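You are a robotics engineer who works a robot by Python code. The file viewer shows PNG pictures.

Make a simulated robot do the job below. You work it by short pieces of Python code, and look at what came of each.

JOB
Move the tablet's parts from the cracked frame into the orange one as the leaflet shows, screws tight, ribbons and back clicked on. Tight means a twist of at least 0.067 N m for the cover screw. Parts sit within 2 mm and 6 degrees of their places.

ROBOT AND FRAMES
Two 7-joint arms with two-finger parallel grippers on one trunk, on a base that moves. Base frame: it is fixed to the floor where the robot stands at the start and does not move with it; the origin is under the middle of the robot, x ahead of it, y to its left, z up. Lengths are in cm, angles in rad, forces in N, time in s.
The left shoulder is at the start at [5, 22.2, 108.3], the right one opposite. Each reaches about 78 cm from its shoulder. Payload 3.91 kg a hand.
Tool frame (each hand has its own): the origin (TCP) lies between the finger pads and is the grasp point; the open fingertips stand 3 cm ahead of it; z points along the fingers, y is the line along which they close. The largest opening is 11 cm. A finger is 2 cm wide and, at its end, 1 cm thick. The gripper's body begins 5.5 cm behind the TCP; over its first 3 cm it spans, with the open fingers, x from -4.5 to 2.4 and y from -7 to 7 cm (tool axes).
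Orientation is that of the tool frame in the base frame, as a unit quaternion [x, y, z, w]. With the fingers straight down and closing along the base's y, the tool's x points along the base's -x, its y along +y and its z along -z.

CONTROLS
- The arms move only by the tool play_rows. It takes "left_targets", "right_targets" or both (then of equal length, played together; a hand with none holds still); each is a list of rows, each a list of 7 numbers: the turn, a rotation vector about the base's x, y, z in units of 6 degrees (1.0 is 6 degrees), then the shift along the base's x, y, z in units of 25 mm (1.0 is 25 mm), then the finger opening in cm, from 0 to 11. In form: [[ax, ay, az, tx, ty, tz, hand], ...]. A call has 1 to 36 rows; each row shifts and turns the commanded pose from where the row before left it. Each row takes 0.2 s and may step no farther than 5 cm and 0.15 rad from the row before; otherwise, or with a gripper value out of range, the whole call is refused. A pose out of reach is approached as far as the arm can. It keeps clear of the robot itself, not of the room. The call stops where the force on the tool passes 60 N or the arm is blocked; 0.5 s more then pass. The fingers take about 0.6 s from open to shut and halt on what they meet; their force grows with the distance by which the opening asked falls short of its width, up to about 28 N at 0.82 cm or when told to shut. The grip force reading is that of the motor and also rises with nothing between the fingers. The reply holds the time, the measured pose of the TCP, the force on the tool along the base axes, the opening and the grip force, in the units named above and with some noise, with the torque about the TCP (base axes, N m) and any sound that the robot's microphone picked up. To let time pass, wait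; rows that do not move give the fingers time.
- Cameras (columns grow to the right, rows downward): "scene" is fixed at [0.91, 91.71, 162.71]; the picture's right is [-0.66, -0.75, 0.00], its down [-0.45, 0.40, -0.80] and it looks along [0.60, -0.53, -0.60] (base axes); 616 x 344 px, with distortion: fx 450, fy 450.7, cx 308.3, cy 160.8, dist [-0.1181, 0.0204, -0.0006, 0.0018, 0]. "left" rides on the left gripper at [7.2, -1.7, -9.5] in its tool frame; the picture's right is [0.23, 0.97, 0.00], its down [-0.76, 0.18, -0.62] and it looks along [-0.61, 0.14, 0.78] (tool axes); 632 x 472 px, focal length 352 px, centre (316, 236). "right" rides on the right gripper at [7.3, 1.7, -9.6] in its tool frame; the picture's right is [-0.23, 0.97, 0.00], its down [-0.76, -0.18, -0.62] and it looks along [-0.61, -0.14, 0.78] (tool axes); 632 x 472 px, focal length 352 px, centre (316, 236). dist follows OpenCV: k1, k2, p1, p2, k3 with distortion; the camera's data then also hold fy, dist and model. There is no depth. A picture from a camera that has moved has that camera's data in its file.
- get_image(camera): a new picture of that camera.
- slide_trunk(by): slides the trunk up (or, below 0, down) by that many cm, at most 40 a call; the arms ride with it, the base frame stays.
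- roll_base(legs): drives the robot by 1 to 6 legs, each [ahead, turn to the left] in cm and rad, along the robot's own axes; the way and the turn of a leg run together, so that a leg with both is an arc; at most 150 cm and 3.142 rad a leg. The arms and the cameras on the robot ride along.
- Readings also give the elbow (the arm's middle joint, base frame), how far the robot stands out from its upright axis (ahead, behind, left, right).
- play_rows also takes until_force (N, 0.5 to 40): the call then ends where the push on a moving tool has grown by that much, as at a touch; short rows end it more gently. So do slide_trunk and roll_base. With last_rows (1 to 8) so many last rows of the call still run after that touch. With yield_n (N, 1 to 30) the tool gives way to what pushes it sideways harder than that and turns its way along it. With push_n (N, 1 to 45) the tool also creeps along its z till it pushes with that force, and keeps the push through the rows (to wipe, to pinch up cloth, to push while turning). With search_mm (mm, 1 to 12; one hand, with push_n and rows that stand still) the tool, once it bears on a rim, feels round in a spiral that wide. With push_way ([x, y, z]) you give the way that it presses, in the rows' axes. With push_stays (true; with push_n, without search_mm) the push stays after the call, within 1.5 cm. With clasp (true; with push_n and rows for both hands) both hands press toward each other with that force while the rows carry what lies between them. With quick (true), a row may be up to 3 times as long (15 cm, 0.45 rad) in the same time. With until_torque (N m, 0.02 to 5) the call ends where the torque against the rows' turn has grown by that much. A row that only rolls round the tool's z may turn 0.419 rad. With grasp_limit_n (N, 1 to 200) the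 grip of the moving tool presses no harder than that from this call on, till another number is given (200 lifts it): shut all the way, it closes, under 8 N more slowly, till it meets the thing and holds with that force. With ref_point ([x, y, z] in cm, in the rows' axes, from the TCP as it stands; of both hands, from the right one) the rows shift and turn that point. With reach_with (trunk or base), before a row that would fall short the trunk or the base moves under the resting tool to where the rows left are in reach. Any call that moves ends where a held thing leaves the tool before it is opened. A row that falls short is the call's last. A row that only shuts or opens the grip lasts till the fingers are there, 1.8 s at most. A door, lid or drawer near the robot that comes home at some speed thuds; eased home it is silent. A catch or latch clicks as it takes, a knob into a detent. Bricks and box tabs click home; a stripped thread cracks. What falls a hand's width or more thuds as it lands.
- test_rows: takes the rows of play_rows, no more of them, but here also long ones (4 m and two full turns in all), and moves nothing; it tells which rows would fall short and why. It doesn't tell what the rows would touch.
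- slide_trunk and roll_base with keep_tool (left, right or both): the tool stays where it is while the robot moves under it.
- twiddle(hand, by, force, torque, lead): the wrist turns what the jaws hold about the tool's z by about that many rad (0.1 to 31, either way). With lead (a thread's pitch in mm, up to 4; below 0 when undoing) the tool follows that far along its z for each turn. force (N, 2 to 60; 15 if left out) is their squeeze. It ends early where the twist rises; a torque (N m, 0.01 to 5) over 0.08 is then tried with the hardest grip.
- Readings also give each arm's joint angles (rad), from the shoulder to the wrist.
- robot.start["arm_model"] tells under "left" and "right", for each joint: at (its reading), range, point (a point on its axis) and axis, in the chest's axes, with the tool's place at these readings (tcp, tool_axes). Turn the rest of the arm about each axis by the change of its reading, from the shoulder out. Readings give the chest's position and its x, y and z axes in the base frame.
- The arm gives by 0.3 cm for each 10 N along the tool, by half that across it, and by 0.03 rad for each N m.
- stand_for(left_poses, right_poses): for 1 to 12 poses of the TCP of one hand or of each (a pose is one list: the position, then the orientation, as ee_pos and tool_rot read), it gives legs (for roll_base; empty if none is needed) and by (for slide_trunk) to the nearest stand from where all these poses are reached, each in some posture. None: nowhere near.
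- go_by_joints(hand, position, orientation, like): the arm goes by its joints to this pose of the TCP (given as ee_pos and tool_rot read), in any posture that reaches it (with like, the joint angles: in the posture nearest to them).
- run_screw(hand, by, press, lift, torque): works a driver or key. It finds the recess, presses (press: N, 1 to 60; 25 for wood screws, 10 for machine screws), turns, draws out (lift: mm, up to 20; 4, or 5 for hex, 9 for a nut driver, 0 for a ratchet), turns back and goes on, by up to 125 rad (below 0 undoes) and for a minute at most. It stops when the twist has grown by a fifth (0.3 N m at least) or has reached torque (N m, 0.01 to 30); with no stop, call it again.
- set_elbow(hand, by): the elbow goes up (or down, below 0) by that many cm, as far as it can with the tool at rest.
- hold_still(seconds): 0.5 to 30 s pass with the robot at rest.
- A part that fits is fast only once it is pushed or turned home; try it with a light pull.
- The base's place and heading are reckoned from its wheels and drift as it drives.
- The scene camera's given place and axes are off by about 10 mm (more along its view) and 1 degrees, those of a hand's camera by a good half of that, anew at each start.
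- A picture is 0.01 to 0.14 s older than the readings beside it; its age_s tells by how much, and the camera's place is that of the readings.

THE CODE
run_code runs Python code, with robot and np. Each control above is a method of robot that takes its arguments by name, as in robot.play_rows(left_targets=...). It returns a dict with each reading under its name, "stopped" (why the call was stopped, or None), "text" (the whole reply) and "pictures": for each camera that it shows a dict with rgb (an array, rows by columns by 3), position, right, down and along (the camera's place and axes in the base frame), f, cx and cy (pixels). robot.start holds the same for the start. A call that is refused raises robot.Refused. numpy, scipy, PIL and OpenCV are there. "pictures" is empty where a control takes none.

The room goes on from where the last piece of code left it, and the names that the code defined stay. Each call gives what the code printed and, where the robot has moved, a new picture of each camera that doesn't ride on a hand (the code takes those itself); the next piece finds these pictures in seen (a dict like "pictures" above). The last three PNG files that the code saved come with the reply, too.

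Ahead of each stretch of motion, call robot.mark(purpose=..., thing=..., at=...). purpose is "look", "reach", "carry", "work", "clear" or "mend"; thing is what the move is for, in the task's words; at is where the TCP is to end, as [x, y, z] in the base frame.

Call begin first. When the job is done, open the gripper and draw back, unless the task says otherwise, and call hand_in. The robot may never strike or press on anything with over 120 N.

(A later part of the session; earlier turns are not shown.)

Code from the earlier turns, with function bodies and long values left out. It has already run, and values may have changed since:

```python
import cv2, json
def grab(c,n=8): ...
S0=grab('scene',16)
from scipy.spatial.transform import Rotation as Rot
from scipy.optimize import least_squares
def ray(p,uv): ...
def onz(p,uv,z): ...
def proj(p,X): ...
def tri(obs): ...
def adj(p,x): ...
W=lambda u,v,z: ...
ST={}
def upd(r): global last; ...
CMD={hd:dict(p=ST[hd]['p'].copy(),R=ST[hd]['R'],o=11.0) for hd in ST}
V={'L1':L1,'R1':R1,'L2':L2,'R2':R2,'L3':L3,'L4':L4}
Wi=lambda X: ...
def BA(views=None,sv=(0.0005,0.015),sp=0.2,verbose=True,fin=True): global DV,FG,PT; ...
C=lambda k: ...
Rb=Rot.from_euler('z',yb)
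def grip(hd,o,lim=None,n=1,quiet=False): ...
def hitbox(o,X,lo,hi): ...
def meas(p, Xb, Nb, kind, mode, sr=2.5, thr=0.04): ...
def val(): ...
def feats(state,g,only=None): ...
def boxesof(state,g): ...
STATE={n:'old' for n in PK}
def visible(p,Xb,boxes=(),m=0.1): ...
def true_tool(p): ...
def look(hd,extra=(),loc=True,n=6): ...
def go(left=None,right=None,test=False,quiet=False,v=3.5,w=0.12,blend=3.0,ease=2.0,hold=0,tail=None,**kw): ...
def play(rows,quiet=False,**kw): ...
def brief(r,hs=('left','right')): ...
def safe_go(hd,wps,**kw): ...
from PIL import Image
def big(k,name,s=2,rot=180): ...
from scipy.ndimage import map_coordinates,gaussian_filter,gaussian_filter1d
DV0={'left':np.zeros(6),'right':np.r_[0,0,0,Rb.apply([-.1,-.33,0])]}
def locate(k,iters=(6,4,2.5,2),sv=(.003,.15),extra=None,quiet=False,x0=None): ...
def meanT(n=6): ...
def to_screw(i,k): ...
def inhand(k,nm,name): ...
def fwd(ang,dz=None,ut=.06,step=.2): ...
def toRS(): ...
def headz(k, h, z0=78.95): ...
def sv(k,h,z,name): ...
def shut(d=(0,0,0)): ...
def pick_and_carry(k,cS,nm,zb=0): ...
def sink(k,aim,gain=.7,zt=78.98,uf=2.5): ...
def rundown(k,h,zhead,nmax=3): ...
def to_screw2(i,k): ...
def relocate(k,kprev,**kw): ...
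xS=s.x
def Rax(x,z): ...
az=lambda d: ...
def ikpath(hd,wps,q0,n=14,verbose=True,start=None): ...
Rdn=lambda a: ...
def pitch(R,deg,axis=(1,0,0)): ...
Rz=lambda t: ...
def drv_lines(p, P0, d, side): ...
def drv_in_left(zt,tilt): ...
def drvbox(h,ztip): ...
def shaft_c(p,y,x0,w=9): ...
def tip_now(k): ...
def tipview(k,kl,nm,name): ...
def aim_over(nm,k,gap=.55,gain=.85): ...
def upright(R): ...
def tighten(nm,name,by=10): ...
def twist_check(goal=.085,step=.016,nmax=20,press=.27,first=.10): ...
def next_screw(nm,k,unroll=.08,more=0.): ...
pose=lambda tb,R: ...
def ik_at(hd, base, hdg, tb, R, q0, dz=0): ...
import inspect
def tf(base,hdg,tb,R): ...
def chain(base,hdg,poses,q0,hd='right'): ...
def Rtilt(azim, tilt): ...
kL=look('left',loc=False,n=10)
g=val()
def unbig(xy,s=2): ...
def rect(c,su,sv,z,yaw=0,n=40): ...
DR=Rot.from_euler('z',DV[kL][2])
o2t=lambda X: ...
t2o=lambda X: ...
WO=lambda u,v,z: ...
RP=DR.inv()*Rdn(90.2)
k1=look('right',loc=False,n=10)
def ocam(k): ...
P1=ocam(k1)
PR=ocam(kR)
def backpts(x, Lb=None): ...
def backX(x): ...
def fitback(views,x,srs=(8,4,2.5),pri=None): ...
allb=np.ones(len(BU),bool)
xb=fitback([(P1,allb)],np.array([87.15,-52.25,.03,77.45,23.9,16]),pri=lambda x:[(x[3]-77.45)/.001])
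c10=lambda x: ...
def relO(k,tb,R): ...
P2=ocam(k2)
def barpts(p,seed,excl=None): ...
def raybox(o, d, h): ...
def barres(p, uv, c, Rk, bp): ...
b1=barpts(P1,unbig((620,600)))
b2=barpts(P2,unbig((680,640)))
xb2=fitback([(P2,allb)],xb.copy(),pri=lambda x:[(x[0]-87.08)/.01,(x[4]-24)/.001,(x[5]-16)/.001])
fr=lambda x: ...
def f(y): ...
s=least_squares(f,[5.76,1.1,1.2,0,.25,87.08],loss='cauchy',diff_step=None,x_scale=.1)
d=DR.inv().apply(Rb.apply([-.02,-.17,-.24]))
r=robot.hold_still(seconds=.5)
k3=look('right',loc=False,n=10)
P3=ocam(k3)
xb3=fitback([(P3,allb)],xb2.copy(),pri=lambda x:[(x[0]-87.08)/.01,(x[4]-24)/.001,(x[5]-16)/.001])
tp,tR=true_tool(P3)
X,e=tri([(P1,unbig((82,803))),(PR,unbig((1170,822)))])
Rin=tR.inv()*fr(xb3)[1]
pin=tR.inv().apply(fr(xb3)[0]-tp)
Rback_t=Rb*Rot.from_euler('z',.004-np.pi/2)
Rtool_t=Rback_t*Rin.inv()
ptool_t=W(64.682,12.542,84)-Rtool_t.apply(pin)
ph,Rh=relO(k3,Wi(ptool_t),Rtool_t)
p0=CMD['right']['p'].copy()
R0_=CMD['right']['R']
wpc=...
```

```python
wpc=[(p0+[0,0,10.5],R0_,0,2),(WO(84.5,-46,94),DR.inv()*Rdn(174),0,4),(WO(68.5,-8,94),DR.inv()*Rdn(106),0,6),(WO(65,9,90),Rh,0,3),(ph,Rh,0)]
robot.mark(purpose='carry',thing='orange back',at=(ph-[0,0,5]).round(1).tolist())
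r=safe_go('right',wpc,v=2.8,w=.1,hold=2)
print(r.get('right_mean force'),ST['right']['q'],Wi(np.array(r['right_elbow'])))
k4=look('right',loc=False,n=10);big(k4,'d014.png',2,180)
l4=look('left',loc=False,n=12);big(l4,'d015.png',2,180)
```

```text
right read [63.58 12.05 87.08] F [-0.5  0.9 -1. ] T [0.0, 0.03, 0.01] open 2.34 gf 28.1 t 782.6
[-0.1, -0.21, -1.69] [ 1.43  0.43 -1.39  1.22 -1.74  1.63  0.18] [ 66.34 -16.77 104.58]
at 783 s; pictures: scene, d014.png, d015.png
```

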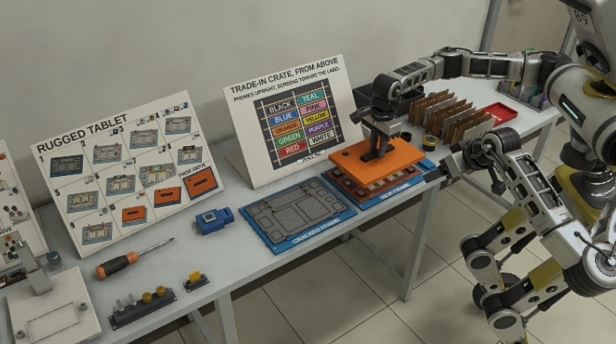

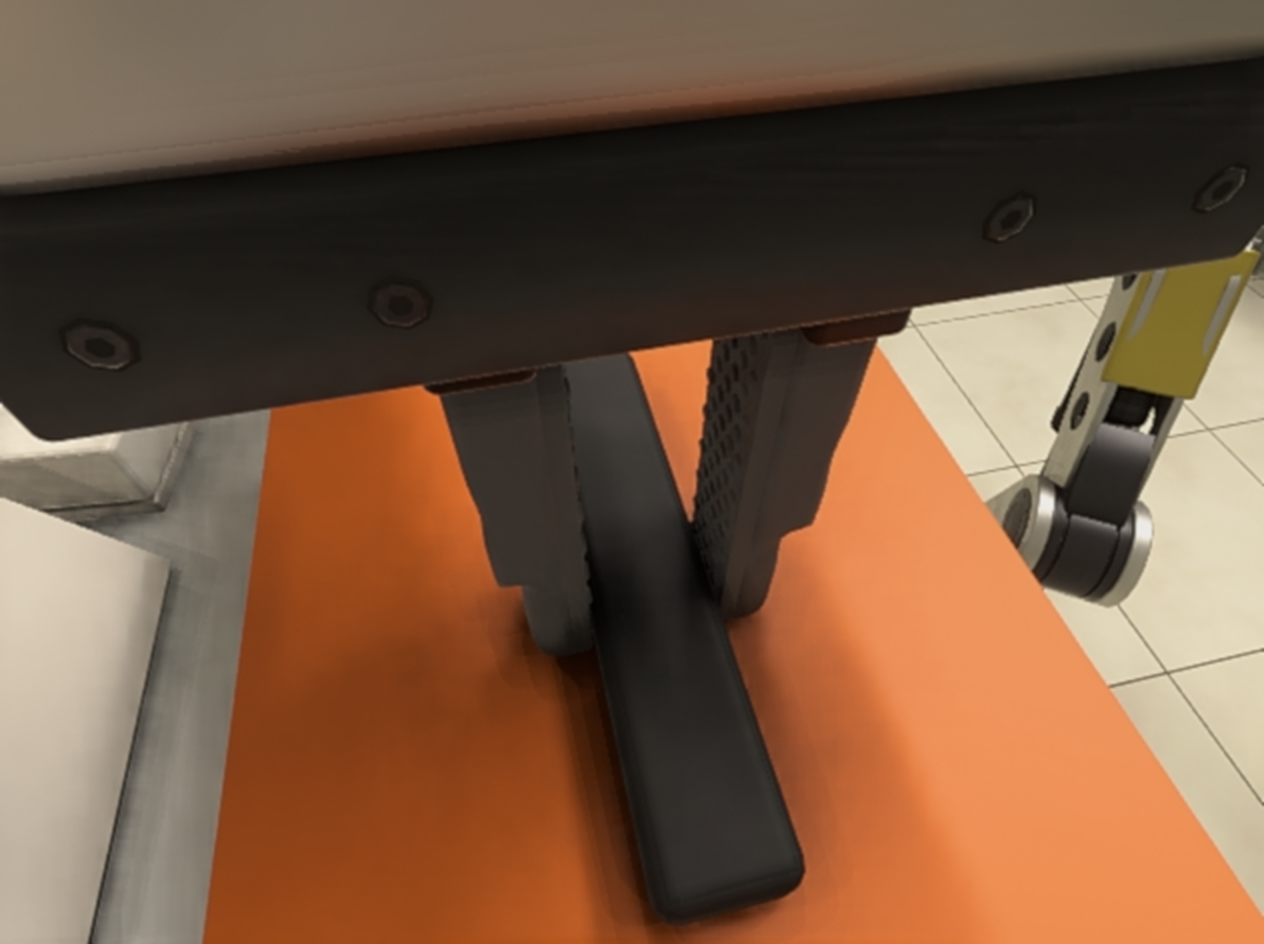

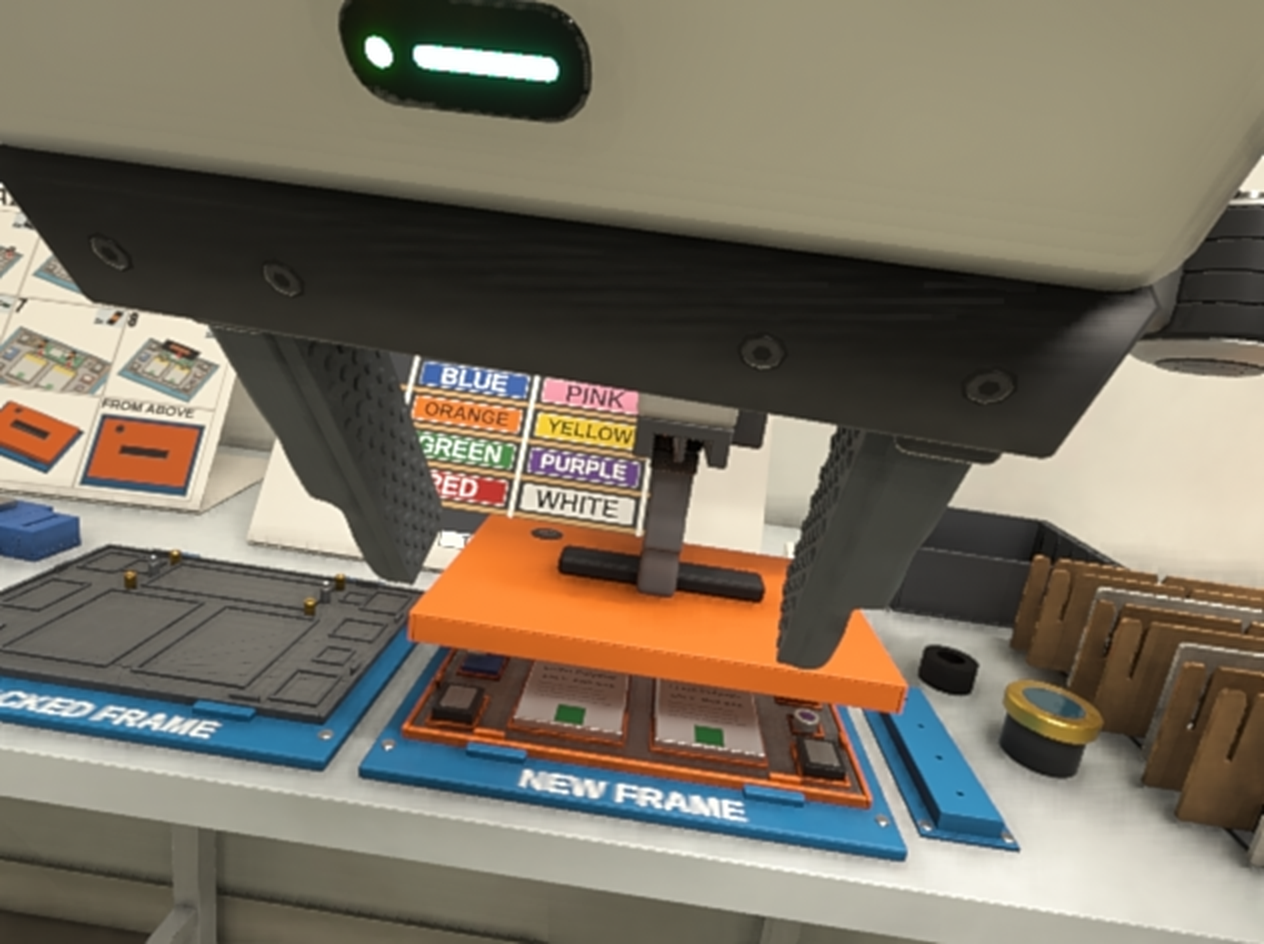

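```python
DV0['left']=DV[kL].copy()
bbox=lambda z:[((56.4,.2,z-1.5),(73,24.9,z+.1)),((62,6,z),(67.5,19,z+12))]
V[l4]['extra']=bbox(84)
locate(l4,iters=(3,2,1.5),sv=(.003,.1));print(['%.4f'%x for x in DV[l4]-DV[kL]])
def edges(H):
    # name, p0, p1 (back frame: x along bench u (16), y along v (24), z up, origin top centre)
    a,b=8,12
    return dict(tF=((a,-b,0),(a,b,0)),tN=((-a,-b,0),(-a,b,0)),tL=((-a,b,0),(a,b,0)),tR=((-a,-b,0),(a,-b,0)),bN=((-a,-b,-H),(-a,b,-H)),bL=((-a,b,-H),(a,b,-H)),vNL=((-a,b,0),(-a,b,-H)),vNR=((-a,-b,0),(-a,-b,-H)),vFL=((a,b,0),(a,b,-H)))
def epts(x,name,n=50):
    a,b=edges(x[6])[name];n=6 if name[0]=='v' else n;t=np.linspace(.25,.75,n) if name[0]=='v' else np.linspace(.03,.97,n)
    L=np.array(a)+t[:,None]*(np.array(b)-np.array(a));Rk=Rot.from_rotvec(x[3:6]);return Rk.apply(L)+x[:3],Rk.apply((np.array(b)-np.array(a))/np.linalg.norm(np.array(b)-np.array(a)))
def draw_back(p,x,name,crop,s,rot=180,names=None):
    im=np.array(Image.fromarray(p['rgb']).crop(crop).resize((int((crop[2]-crop[0])*s),int((crop[3]-crop[1])*s)),Image.BICUBIC))
    for nm in names or edges(1):
        for q in proj(p,Rb.apply(epts(x,nm,30)[0])): cv2.circle(im,(int(round(((q[0]+.5-crop[0])*s-.5)*8)),int(round(((q[1]+.5-crop[1])*s-.5)*8))),10,(0,255,255),-1,cv2.LINE_AA,3)
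    Image.fromarray(im).rotate(rot).save(name)
def kinback(k):
    tp,tR=true_tool(ocam(k));Rk=Rb.inv()*tR*Rin*Rot.from_euler('z',np.pi/2);return np.r_[Wi(tp+tR.apply(pin)),Rk.as_rotvec(),1.42]
xk=kinback(k4);print(xk.round(4).tolist())
draw_back(C(l4),xk,'d016.png',(165,40,445,225),6)
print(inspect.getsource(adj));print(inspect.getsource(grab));print(type(S0),np.round(xS,4).tolist())
```

```text
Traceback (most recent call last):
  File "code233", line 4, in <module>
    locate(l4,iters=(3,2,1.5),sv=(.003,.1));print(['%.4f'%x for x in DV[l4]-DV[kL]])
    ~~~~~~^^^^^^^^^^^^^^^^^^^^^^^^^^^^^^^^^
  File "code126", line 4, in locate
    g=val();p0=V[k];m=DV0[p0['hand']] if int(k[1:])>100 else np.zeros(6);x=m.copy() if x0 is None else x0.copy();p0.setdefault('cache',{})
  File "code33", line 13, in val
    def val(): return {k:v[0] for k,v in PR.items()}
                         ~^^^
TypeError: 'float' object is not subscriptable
at 783 s; pictures: none, as the robot has not moved
```

```python
PRv=PR;print(len(g),g['newU'],g['newV'])
PR={k:[v,0.01] for k,v in g.items()}
locate(l4,iters=(3,2,1.5),sv=(.003,.1));print(['%.4f'%x for x in DV[l4]-DV[kL]])
def edges(H):
    a,b=8,12
    return dict(tF=((a,-b,0),(a,b,0)),tN=((-a,-b,0),(-a,b,0)),tL=((-a,b,0),(a,b,0)),tR=((-a,-b,0),(a,-b,0)),bN=((-a,-b,-H),(-a,b,-H)),bL=((-a,b,-H),(a,b,-H)),vNL=((-a,b,0),(-a,b,-H)),vNR=((-a,-b,0),(-a,-b,-H)),vFL=((a,b,0),(a,b,-H)))
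def epts(x,name,n=50):
    a,b=edges(x[6])[name];n=6 if name[0]=='v' else n;t=np.linspace(.25,.75,n) if name[0]=='v' else np.linspace(.03,.97,n)
    L=np.array(a)+t[:,None]*(np.array(b)-np.array(a));Rk=Rot.from_rotvec(x[3:6]);return Rk.apply(L)+x[:3],Rk.apply((np.array(b)-np.array(a))/np.linalg.norm(np.array(b)-np.array(a)))
def draw_back(p,x,name,crop,s,rot=180,names=None):
    im=np.array(Image.fromarray(p['rgb']).crop(crop).resize((int((crop[2]-crop[0])*s),int((crop[3]-crop[1])*s)),Image.BICUBIC))
    for nm in names or edges(1):
        for q in proj(p,Rb.apply(epts(x,nm,30)[0])): cv2.circle(im,(int(round(((q[0]+.5-crop[0])*s-.5)*8)),int(round(((q[1]+.5-crop[1])*s-.5)*8))),10,(0,255,255),-1,cv2.LINE_AA,3)
    Image.fromarray(im).rotate(rot).save(name)
def kinback(k):
    tp,tR=true_tool(ocam(k));Rk=Rb.inv()*tR*Rin*Rot.from_euler('z',np.pi/2);return np.r_[Wi(tp+tR.apply(pin)),Rk.as_rotvec(),1.42]
xk=kinback(k4);print(xk.round(4).tolist())
draw_back(C(l4),xk,'d016.png',(165,40,445,225),6)
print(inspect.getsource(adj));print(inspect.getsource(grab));print(type(S0),np.round(xS,4).tolist())
```

```text
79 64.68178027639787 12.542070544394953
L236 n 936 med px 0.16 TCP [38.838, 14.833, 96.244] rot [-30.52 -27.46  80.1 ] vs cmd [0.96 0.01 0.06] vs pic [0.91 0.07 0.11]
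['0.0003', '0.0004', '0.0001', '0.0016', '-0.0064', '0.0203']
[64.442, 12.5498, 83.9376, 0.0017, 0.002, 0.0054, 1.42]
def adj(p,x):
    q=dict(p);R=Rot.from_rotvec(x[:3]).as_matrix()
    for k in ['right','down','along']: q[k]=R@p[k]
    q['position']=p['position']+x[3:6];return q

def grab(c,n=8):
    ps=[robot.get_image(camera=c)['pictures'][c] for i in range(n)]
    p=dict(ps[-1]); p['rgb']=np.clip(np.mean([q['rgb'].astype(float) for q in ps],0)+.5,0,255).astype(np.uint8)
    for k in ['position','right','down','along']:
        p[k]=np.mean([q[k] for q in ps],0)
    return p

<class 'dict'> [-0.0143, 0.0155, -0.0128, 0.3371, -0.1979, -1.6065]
at 783 s; pictures: d016.png
```

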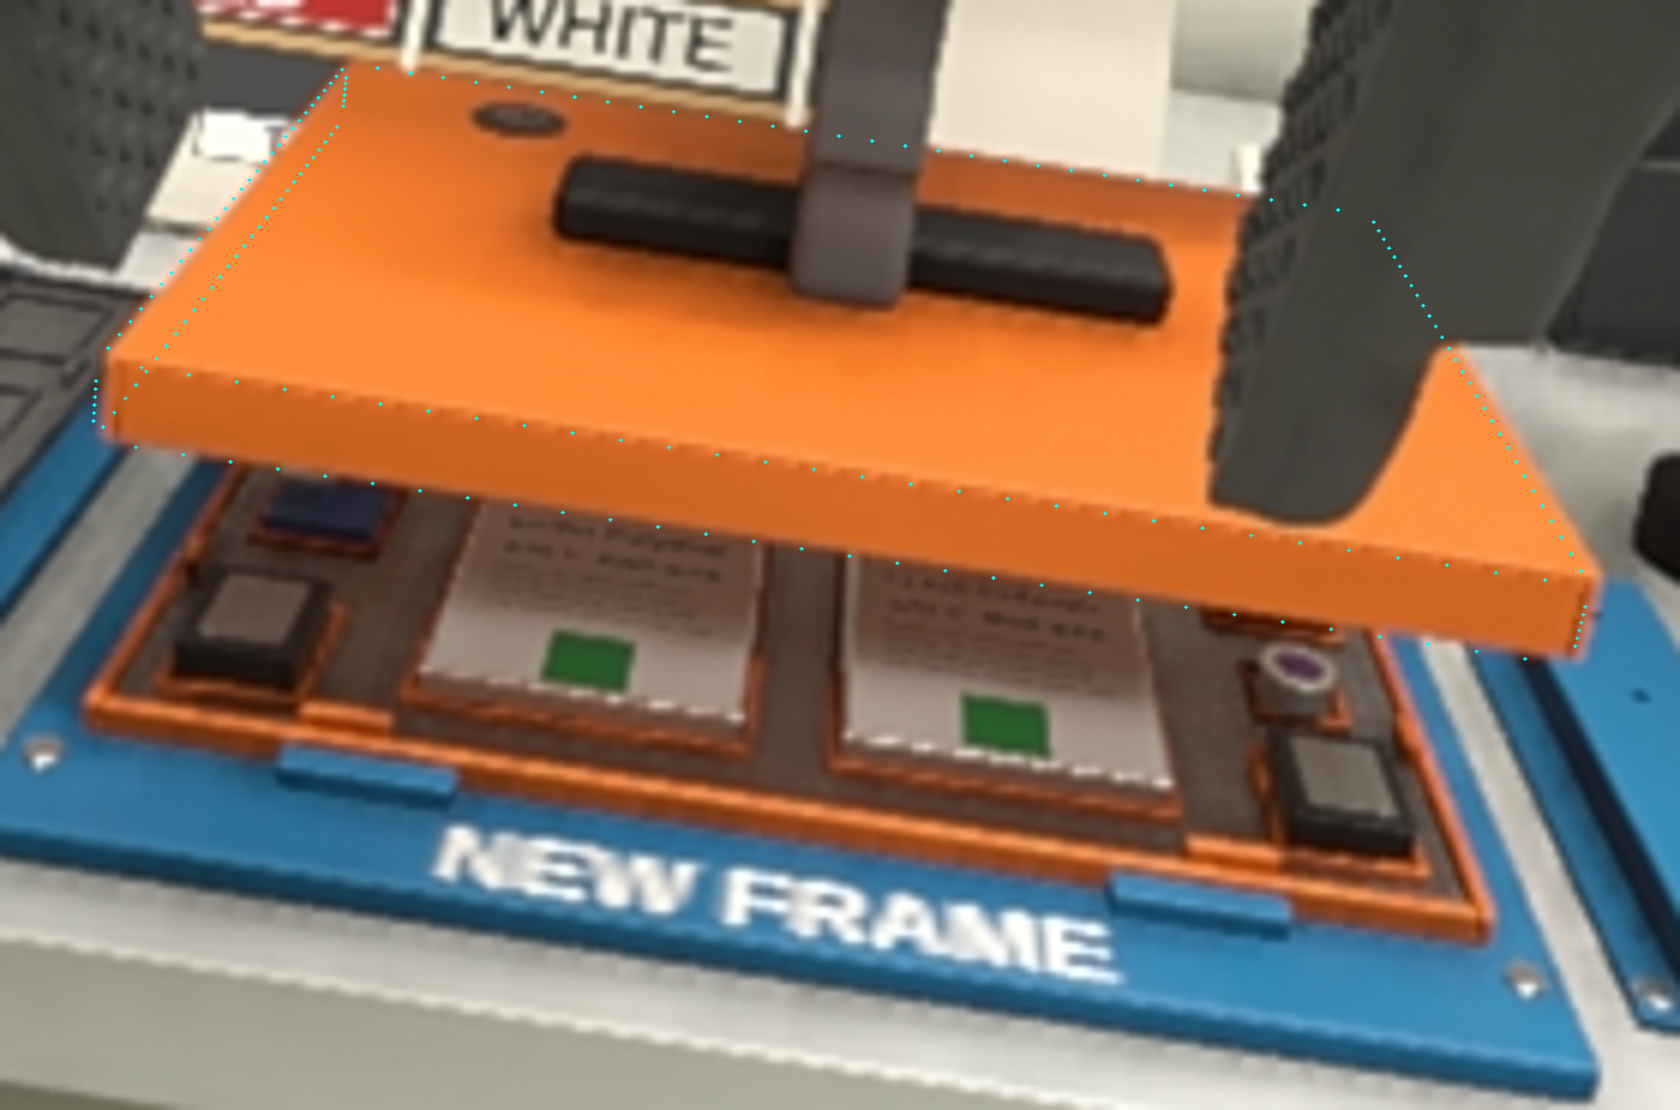

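```python
from scipy.ndimage import gaussian_filter1d as g1d
def medge(p,X,T,sr,lumonly=False,chroma=False):
    uv=proj(p,Rb.apply(X));t=proj(p,Rb.apply(X+.01*T))-uv;t/=np.linalg.norm(t,axis=1)[:,None];n=np.c_[t[:,1],-t[:,0]]
    ds=.2;s=np.arange(-sr-3,sr+3.01,ds);im=p['rgb'].astype(float)
    pr=np.stack([np.mean([map_coordinates(im[...,c],[uv[:,1,None]+s*n[:,1,None]+k*t[:,1,None],uv[:,0,None]+s*n[:,0,None]+k*t[:,0,None]],order=1,mode='nearest') for k in(-2,-1,0,1,2)],0) for c in range(3)],-1)
    gr=g1d(pr,.6/ds,axis=1,order=1)/ds;gl=np.abs(gr@[.299,.587,.114]);gc=np.abs(gr@[1,0,-1.])
    w=np.abs(s)<=sr;use=(gl[:,w].max(1)>11)&(not chroma)|lumonly;G=np.where(use[:,None],gl,gc)
    i=np.argmax(np.where(w,G,-9),1);j=np.arange(len(i));a,b,c=G[j,i-1],G[j,i],G[j,i+1];off=s[i]+ds*.5*(a-c)/np.minimum(a-2*b+c,-1e-9)
    return uv+off[:,None]*n,n,(b>4)&(np.abs(s[i])<sr-.01)
def fitB(views,x,prior,srs=(3.5,2,1.5),quiet=False):
    for sr in srs:
        D=[]
        for p,names,sig,opt in views:
            for nm in names:
                X,T=epts(x,nm);uv,nn,ok=medge(p,X,T,sr,lumonly=nm in opt.get('lum',()),chroma=nm in opt.get('chr',()))
                if 'hand' in p: ok&=visible(p,X,m=.3)
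                if 'mask' in opt: ok&=opt['mask'](nm,X,uv)
                if ok.sum()>2: D.append((p,nm,ok,uv[ok],nn[ok],sig))
        rs=lambda x:[((proj(p,Rb.apply(epts(x,nm)[0][ok]))-uv)*nn).sum(1) for p,nm,ok,uv,nn,sig in D]
        s=least_squares(lambda x:np.r_[np.concatenate([r_/d[5] for r_,d in zip(rs(x),D)]),prior(x)],x,loss='cauchy',f_scale=1.5,x_scale=[.1,.1,.1,.01,.01,.01,.1]);x=s.x
    if not quiet: print({d[1]+('s' if 'hand' not in d[0] else ''):(len(r_),round(float(np.median(r_)),2)) for d,r_ in zip(D,rs(x))});print('  ',x.round(4).tolist())
    return x
LN=['tF','tN','tL','tR','bN','vNL','vNR']
mL=lambda nm,X,uv:~((nm=='tF')&(np.abs(X[:,1]-12.3)<2.5))
optL=dict(lum=('tN',),mask=mL)
pri=lambda xk,sz=.1,st=.004:(lambda x:np.r_[(x[2]-xk[2])/sz,(x[3:5]-xk[3:5])/st,(x[6]-1.42)/.1]*3)
x4=fitB([(C(l4),LN,.4,optL)],xk,pri(xk))
x4b=fitB([(C(l4),LN,.4,optL)],xk,pri(xk,3,.1))
x4c=fitB([(C(l4),LN,.4,dict(lum=('tN',),chr=('tF','tL','tR','bN','vNL','vNR'),mask=mL))],xk,pri(xk))
S4=adj(grab('scene',16),xS)
draw_back(S4,x4,'d017.png',(310,110,445,225),10,0,['tF','tN','tL','tR','bN','bL'])
draw_back(C(l4),x4,'d018.png',(165,40,445,225),6,180,LN)
```

```text
{'tF': (33, 0.32), 'tN': (41, 0.02), 'tL': (49, 0.07), 'tR': (16, -0.1), 'bN': (50, 0.03), 'vNL': (6, 0.21), 'vNR': (5, 0.08)}
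   [64.3299, 12.3998, 84.1133, 0.0025, 0.0012, 0.0097, 1.4406]
{'tF': (33, 0.25), 'tN': (41, 0.02), 'tL': (49, 0.05), 'tR': (16, -0.1), 'bN': (50, 0.03), 'vNL': (6, 0.22), 'vNR': (5, 0.09)}
   [64.3297, 12.399, 84.1176, 0.0027, 0.0006, 0.0098, 1.4402]
{'tF': (33, -0.14), 'tN': (41, -0.03), 'tL': (49, 0.02), 'tR': (16, 0.14), 'bN': (50, -0.01), 'vNL': (6, -0.04), 'vNR': (6, 0.26)}
   [64.3683, 12.4143, 84.0436, 0.0022, 0.0079, 0.0114, 1.4408]
at 783 s; pictures: d017.png, d018.png
```

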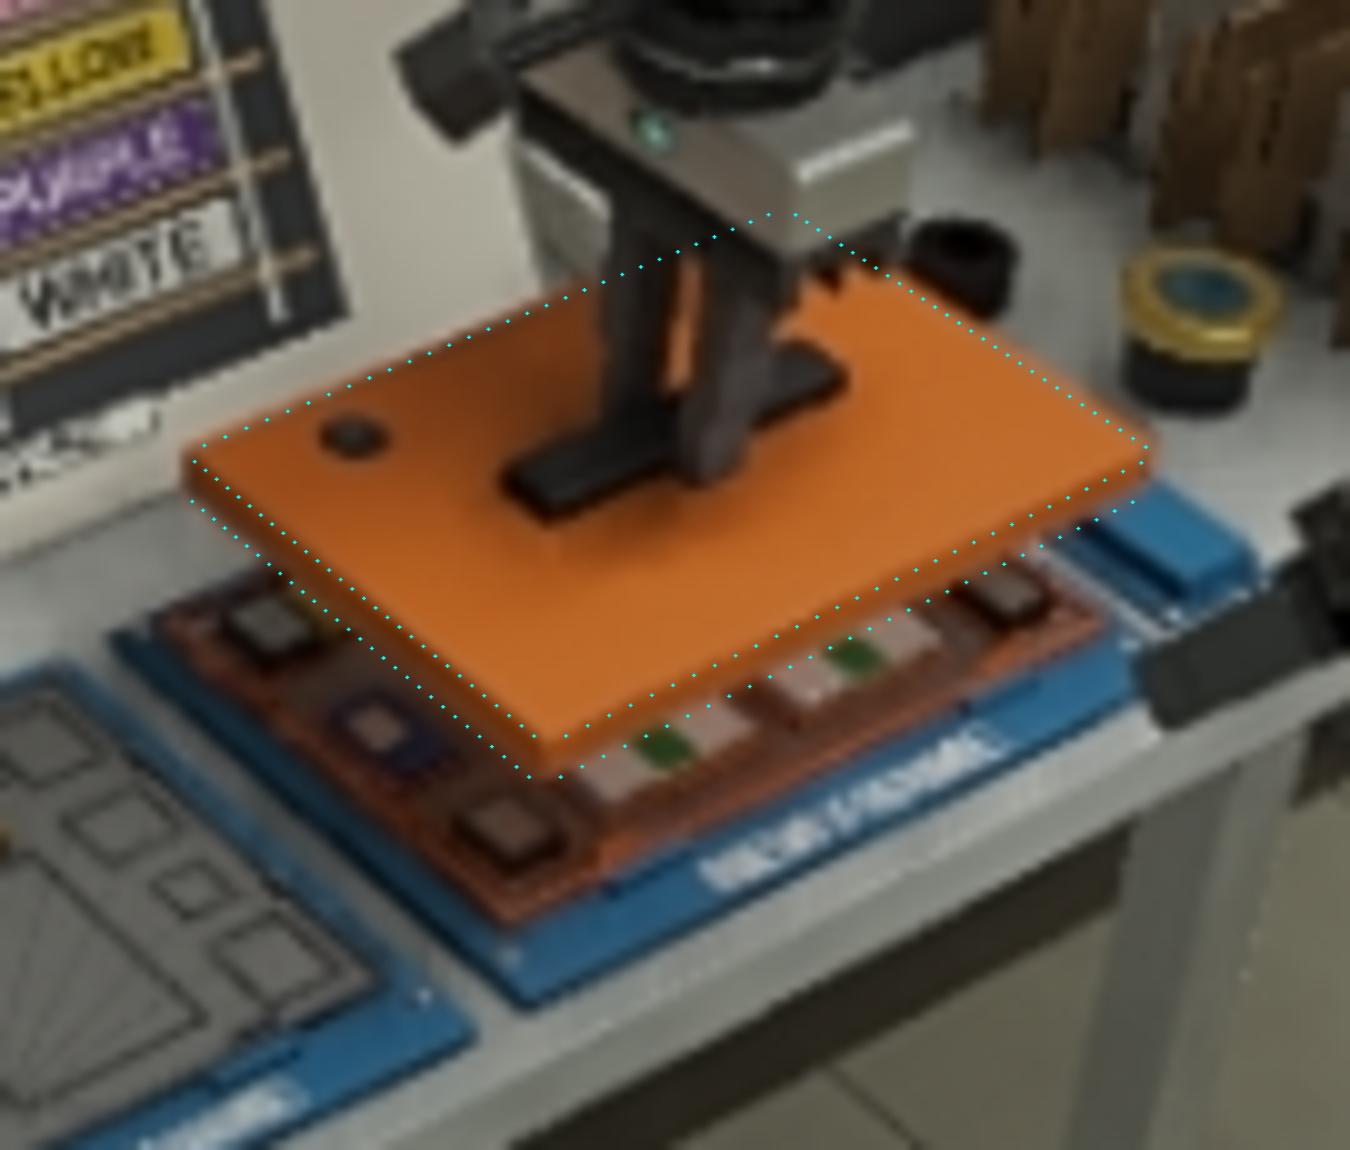

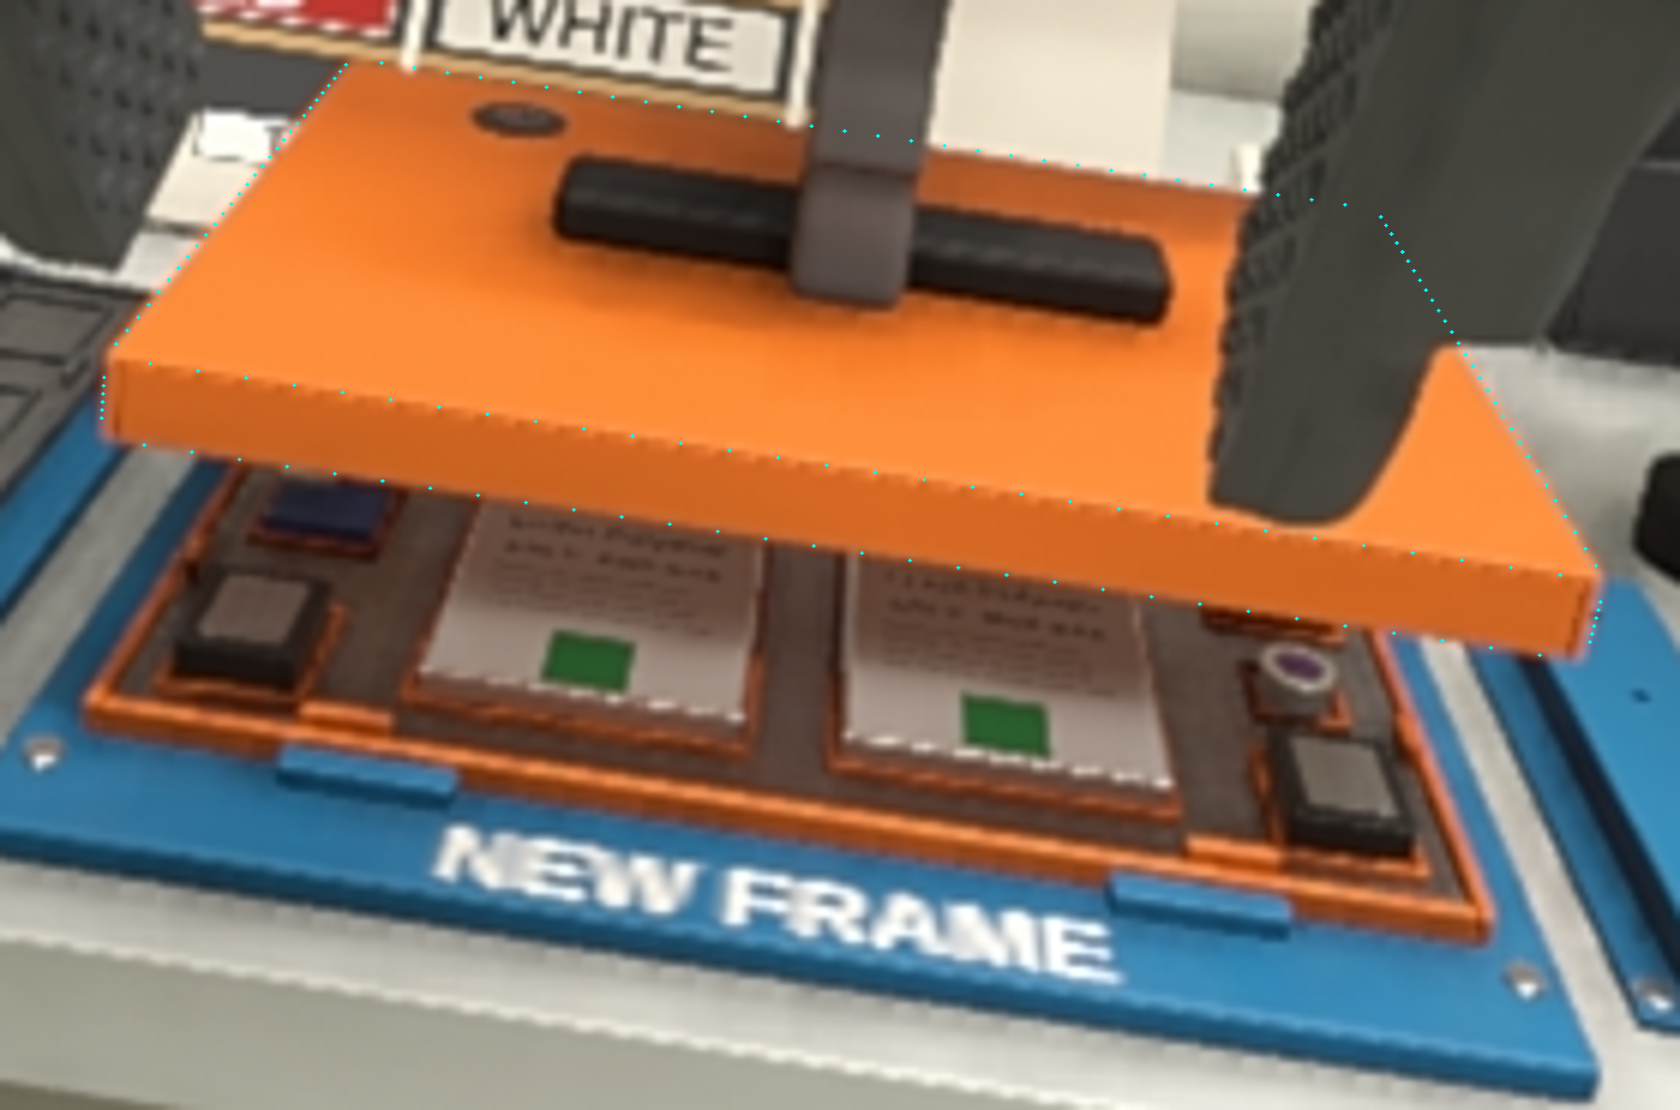

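```python
def sceneloc(S,bx_,quiet=False):
    g=val();Fs=feats(STATE,g);x=np.zeros(2);ob=Wi(S['position']);B=list(boxesof(STATE,g).items())
    def sh(x):
        q=dict(S);q['cx']=S['cx']+x[0];q['cy']=S['cy']+x[1];q['cache']=S.setdefault('cache',{});return q
    for sr in (1.5,1.2):
        q=sh(x);D={}
        for key,(X,N_,ch,mode,thr,own) in Fs.items():
            ok=np.ones(len(X),bool)
            for lo,hi in [b for k,b in B if not(k[0]==key[0] and k[1]==own)]+list(bx_): ok&=~hitbox(ob,X,np.array(lo)-.1,np.array(hi)+.1)
            ok&=X[:,1]<42
            if ok.sum()<5: continue
            uv,nn,ok2=meas(q,X,N_,ch,mode,sr,thr*.4);ok&=ok2
            if ok.sum()>=5: D[key]=(X[ok],uv[ok],nn[ok])
        def f(x,keys=None): return np.concatenate([((proj(sh(x),Rb.apply(D[k][0]))-D[k][1])*D[k][2]).sum(1) for k in (keys or D)])/.4
        x=least_squares(f,x,loss='cauchy').x
    if not quiet:
        for k in D:
            if len(D[k][0])>12: print(k,len(D[k][0]),least_squares(lambda y:np.r_[f(y,[k]),(y-x)*.3],x,loss='cauchy').x.round(2))
    print('scene shift',x.round(3));return sh(x),x
S4c,dS=sceneloc(S4,bbox(84.05))
```

```text
('old', ('rvA', -1)) 13 [-0.92 -3.13]
('old', ('poA1', -1)) 24 [-0.54 -0.55]
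('old', ('poA2', -1)) 24 [ 0.03 -0.37]
('old', ('rib', 'sNR')) 60 [ 0.05 -0.38]
('old', ('rib', 'sFR')) 57 [ 0.61 -1.77]
('old', ('rib', 'red')) 65 [-0.01 -0.85]
('old', ('rib', 'mot')) 24 [-0.13 -0.65]
('old', ('rib', 'batL')) 33 [-0.58 -0.26]
('old', ('rib', 'batR')) 100 [-0.53 -0.55]
('old', ('rib', 'board')) 45 [ 0.16 -1.03]
('new', ('rvA2', 1)) 16 [ 0.21 -0.85]
('new', ('sNL', 0)) 44 [-0.28 -0.2 ]
('new', ('sFL', 0)) 46 [-0.32 -0.37]
('new', ('sNR', 0)) 34 [-0.07 -0.64]
('new', ('batL', 0)) 32 [ 0.03 -0.48]
('new', ('batR', 0)) 32 [ 0.12 -0.57]
scene shift [-0.31 -0.53]
at 783 s; pictures: none, as the robot has not moved
```

```python
def shS(S,d=(-.15,-.5)):
    q=dict(S);q['cx']=S['cx']+d[0];q['cy']=S['cy']+d[1];q['cache']={};return q
SN=['tF','tN','tL','tR','bN','bL']
def mS(nm,X,uv):
    if nm=='tF': return X[:,1]>12.5
    if nm=='tR': return X[:,0]<66
    return np.ones(len(X),bool)
optS=dict(mask=mS,lum=('tN','tL'))
xs=fitB([(shS(S4),SN,.4,optS)],x4,lambda x:np.r_[(x[2]-x4[2])/.001,(x[3:5]-x4[3:5])/.001,(x[6]-1.44)/.01],srs=(1.5,1.2))
xj=fitB([(C(l4),LN,.4,optL),(shS(S4),SN,.4,optS)],x4,pri(xk),srs=(1.5,1.2))
# left view with the size of the back left free: u against height
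for z in (83.9,84.0,84.1):
    xx=fitB([(C(l4),['tF','tN','bN'],.4,optL)],x4,lambda x:np.r_[(x[2]-z)/.001,(x[1]-12.4)/.001,(x[3]-.002)/.001,(x[6]-1.44)/.1],srs=(1.5,),quiet=True)
    xs=fitB([(shS(S4),SN,.4,optS)],x4,lambda x:np.r_[(x[2]-z)/.001,(x[3:5]-x4[3:5])/.001,(x[6]-1.44)/.01],srs=(1.5,1.2),quiet=True)
    print(z,'left u %.3f pitch %.4f'%(xx[0],xx[4]),'scene u %.3f v %.3f'%(xs[0],xs[1]))
```

```text
{'tFs': (25, 0.11), 'tNs': (50, -0.07), 'tLs': (50, 0.0), 'tRs': (30, 0.06), 'bNs': (50, 0.13), 'bLs': (50, -0.13)}
   [64.3466, 12.2981, 84.1133, -0.0088, 0.0008, 0.0053, 1.441]
{'tF': (33, 0.22), 'tN': (41, -0.01), 'tL': (49, 0.06), 'tR': (15, -0.24), 'bN': (50, 0.01), 'vNL': (6, 0.18), 'vNR': (6, 0.07), 'tFs': (25, 0.03), 'tNs': (50, -0.05), 'tLs': (50, -0.04), 'tRs': (30, 0.52), 'bNs': (50, 0.14), 'bLs': (50, -0.07)}
   [64.3221, 12.3981, 84.1276, 0.0011, 0.0003, 0.0088, 1.4432]
83.9 left u 64.801 pitch -0.0035 scene u 64.108 v 12.557
84.0 left u 64.574 pitch -0.0009 scene u 64.162 v 12.499
84.1 left u 64.347 pitch 0.0017 scene u 64.359 v 12.285
at 783 s; pictures: none, as the robot has not moved
```

```python
TGT=np.array([64.682,12.542])
def backstep(x,ztop,gain=1.,n=4,uf=3,rot=True,**kw):
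    e=np.r_[(TGT-x[:2])*gain,ztop-x[2]];d=DR.inv().apply(Rb.apply(e));rv=np.array([0,0,(.004-x[5])*gain*rot])/np.radians(6);print('step',e.round(3),rv.round(3))
    wl=np.r_[.5,.5,np.zeros(n-2)] if n>2 else np.r_[1,np.zeros(n-1)]
    rows=[[*(rv*w_),d[0]/2.5*w_,d[1]/2.5*w_,d[2]/2.5/n,0] for w_ in wl]
    return play({'right':rows},until_force=uf,**kw)
xm=xj.copy();xm[0]=64.34;xm[1]=12.39;xm[2]=84.11
r=backstep(xm,80.0,n=5)
def measure(name=None):
    kr=look('right',loc=False,n=4);xk=kinback(kr);l=look('left',loc=False,n=12);z=xk[2]+.17;V[l]['extra']=bbox(z)
    locate(l,iters=(2,1.5),sv=(.0005,.02),quiet=True);print('cam drift',['%.4f'%x for x in DV[l]-DV[kL]],'kin',xk.round(4).tolist())
    S=shS(grab('scene',16));x0=xk+[-.1,-.16,.17,0,0,.003,.02]
    return kr,l,S,x0
kr5,l5,S5,x50=measure()
x5=fitB([(C(l5),LN,.4,optL)],x50,pri(x50),srs=(2.5,1.5,1.5))
x5j=fitB([(C(l5),LN,.4,optL),(S5,SN,.4,optS)],x5,pri(x50),srs=(1.5,1.2))
draw_back(C(l5),x5j,'d019.png',(165,40,445,225),6,180,LN)
draw_back(S5,x5j,'d020.png',(310,110,445,225),10,0,SN)
```

```text
step [ 0.34  0.15 -4.11] [ 0.    0.   -0.05]
right read [63.84 12.17 83.14] F [-0.3  0.2 -1.2] T [-0.01, -0.01, -0.02] open 2.34 gf 28.1 t 784.7
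cam drift ['0.0003', '0.0001', '0.0001', '-0.0006', '0.0145', '-0.0076'] kin [64.8064, 12.7103, 80.0335, 0.0004, 0.0055, -0.0029, 1.42]
{'tF': (33, -0.03), 'tN': (50, 0.0), 'tL': (50, 0.0), 'tR': (23, 0.16), 'bN': (50, -0.05), 'vNL': (6, -0.31), 'vNR': (6, 0.9)}
   [64.7305, 12.5792, 80.0235, -0.0003, 0.0062, -0.0016, 1.4613]
{'tF': (33, -0.01), 'tN': (50, 0.03), 'tL': (50, 0.02), 'tR': (23, 0.15), 'bN': (50, -0.08), 'vNL': (6, -0.19), 'vNR': (5, 0.99), 'tFs': (11, -0.11), 'tNs': (44, -2.08), 'tLs': (3, 1.02), 'tRs': (29, -0.39), 'bNs': (9, 0.48), 'bLs': (47, 0.07)}
   [64.732, 12.5737, 80.0195, 0.0011, 0.0061, 0.0002, 1.4546]
at 785 s; pictures: scene, d019.png, d020.png
```

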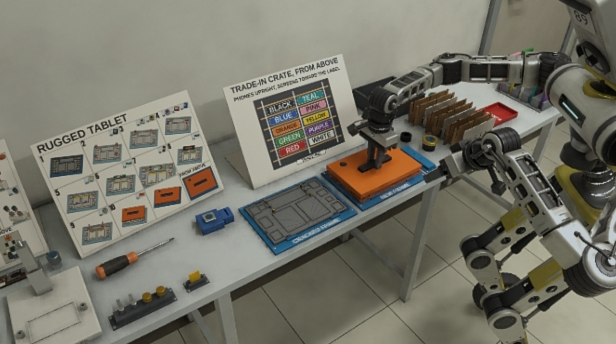

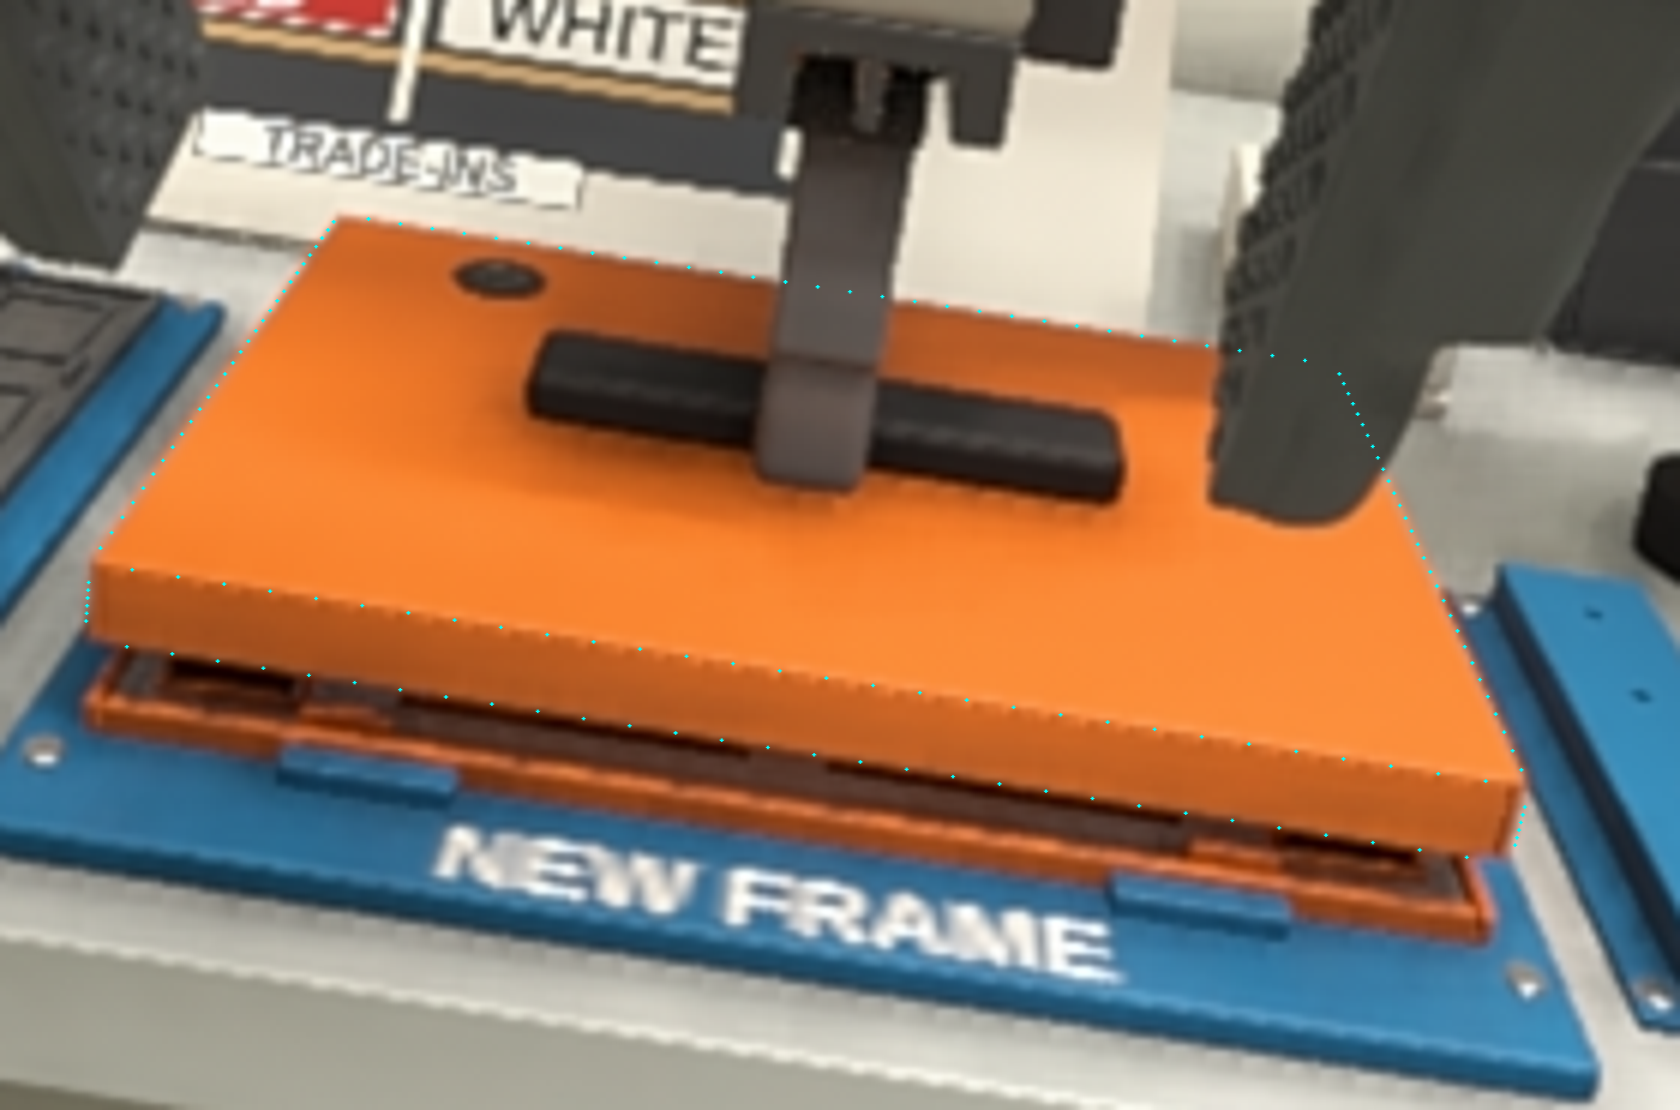

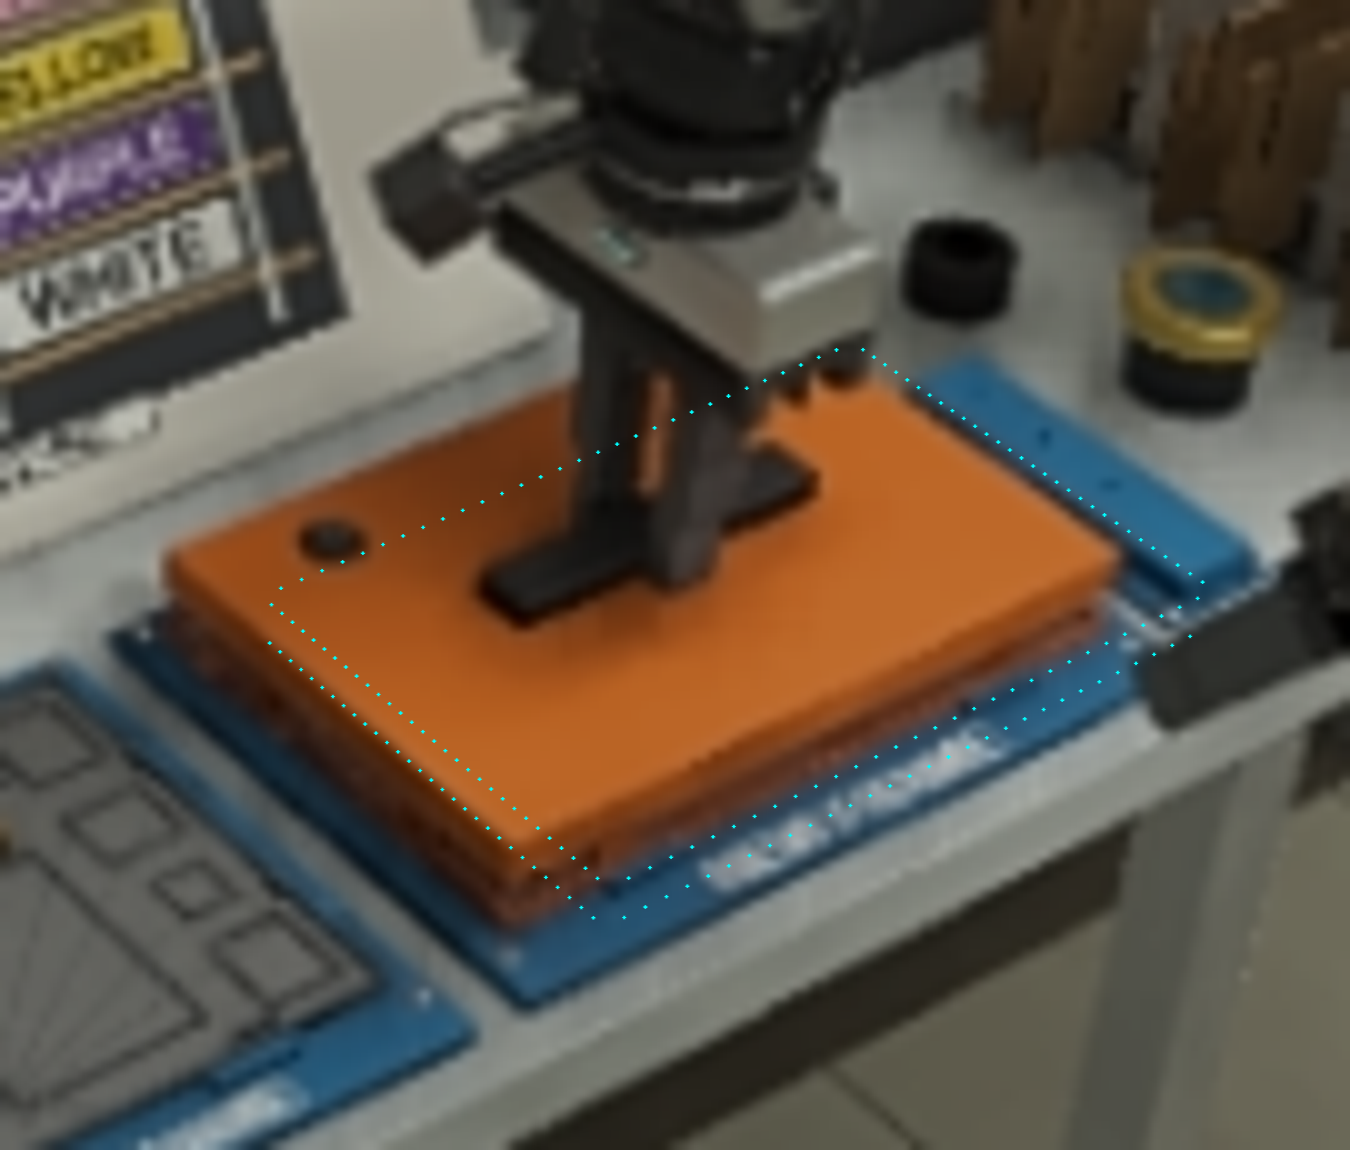

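```python
def measure():
    kr=look('right',loc=False,n=12);xk=kinback(kr);l=look('left',loc=False,n=12);z=xk[2]+.1;V[l]['extra']=bbox(z)
    locate(l,iters=(2,1.5),sv=(.003,.1),quiet=True);print('cam drift',['%.4f'%x for x in DV[l]-DV[kL]],'kin',xk.round(4).tolist())
    S=shS(adj(grab('scene',16),xS));x0=xk+[-.08,-.14,.08,0,0,.003,.03]
    return kr,l,S,x0
kr5,l5,S5,x50=measure()
x5=fitB([(C(l5),LN,.4,optL)],x50,pri(x50),srs=(2.5,1.5,1.5))
x5j=fitB([(C(l5),LN,.4,optL),(S5,SN,.4,optS)],x5,pri(x50),srs=(1.5,1.2))
xs=fitB([(S5,SN,.4,optS)],x5,lambda x:np.r_[(x[2]-x5[2])/.001,(x[3:5]-x5[3:5])/.001,(x[6]-1.44)/.01],srs=(1.5,1.2))
draw_back(S5,x5j,'d021.png',(310,110,445,225),10,0,SN)
xf=np.r_[TGT,77.46,0,0,.004,.55]
draw_back(C(kL),xf,'d022.png',(165,40,445,225),6,180,LN)
```

```text
cam drift ['0.0002', '-0.0003', '-0.0001', '-0.0050', '0.0255', '-0.0225'] kin [64.8064, 12.7103, 80.0335, 0.0004, 0.0055, -0.0029, 1.42]
{'tF': (33, -0.03), 'tN': (50, -0.0), 'tL': (50, 0.02), 'tR': (23, 0.16), 'bN': (50, -0.05), 'vNL': (6, -0.36), 'vNR': (6, 0.99)}
   [64.7144, 12.5809, 80.0279, -0.0003, 0.0059, -0.0019, 1.4567]
{'tF': (33, -0.12), 'tN': (50, -0.03), 'tL': (50, -0.01), 'tR': (23, -0.03), 'bN': (50, -0.1), 'vNL': (6, -0.21), 'tFs': (25, 0.24), 'tNs': (50, 0.02), 'tLs': (50, 0.07), 'tRs': (29, 0.37), 'bNs': (46, 0.33)}
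   [64.7027, 12.563, 80.0425, 0.0003, 0.0053, -0.0012, 1.4526]
{'tFs': (25, 0.05), 'tNs': (50, -0.04), 'tLs': (50, -0.04), 'tRs': (29, 0.04), 'bNs': (46, -0.05)}
   [64.7808, 12.4522, 80.0279, -0.0046, -0.0015, 0.0002, 1.3315]
at 785 s; pictures: d021.png, d022.png
```

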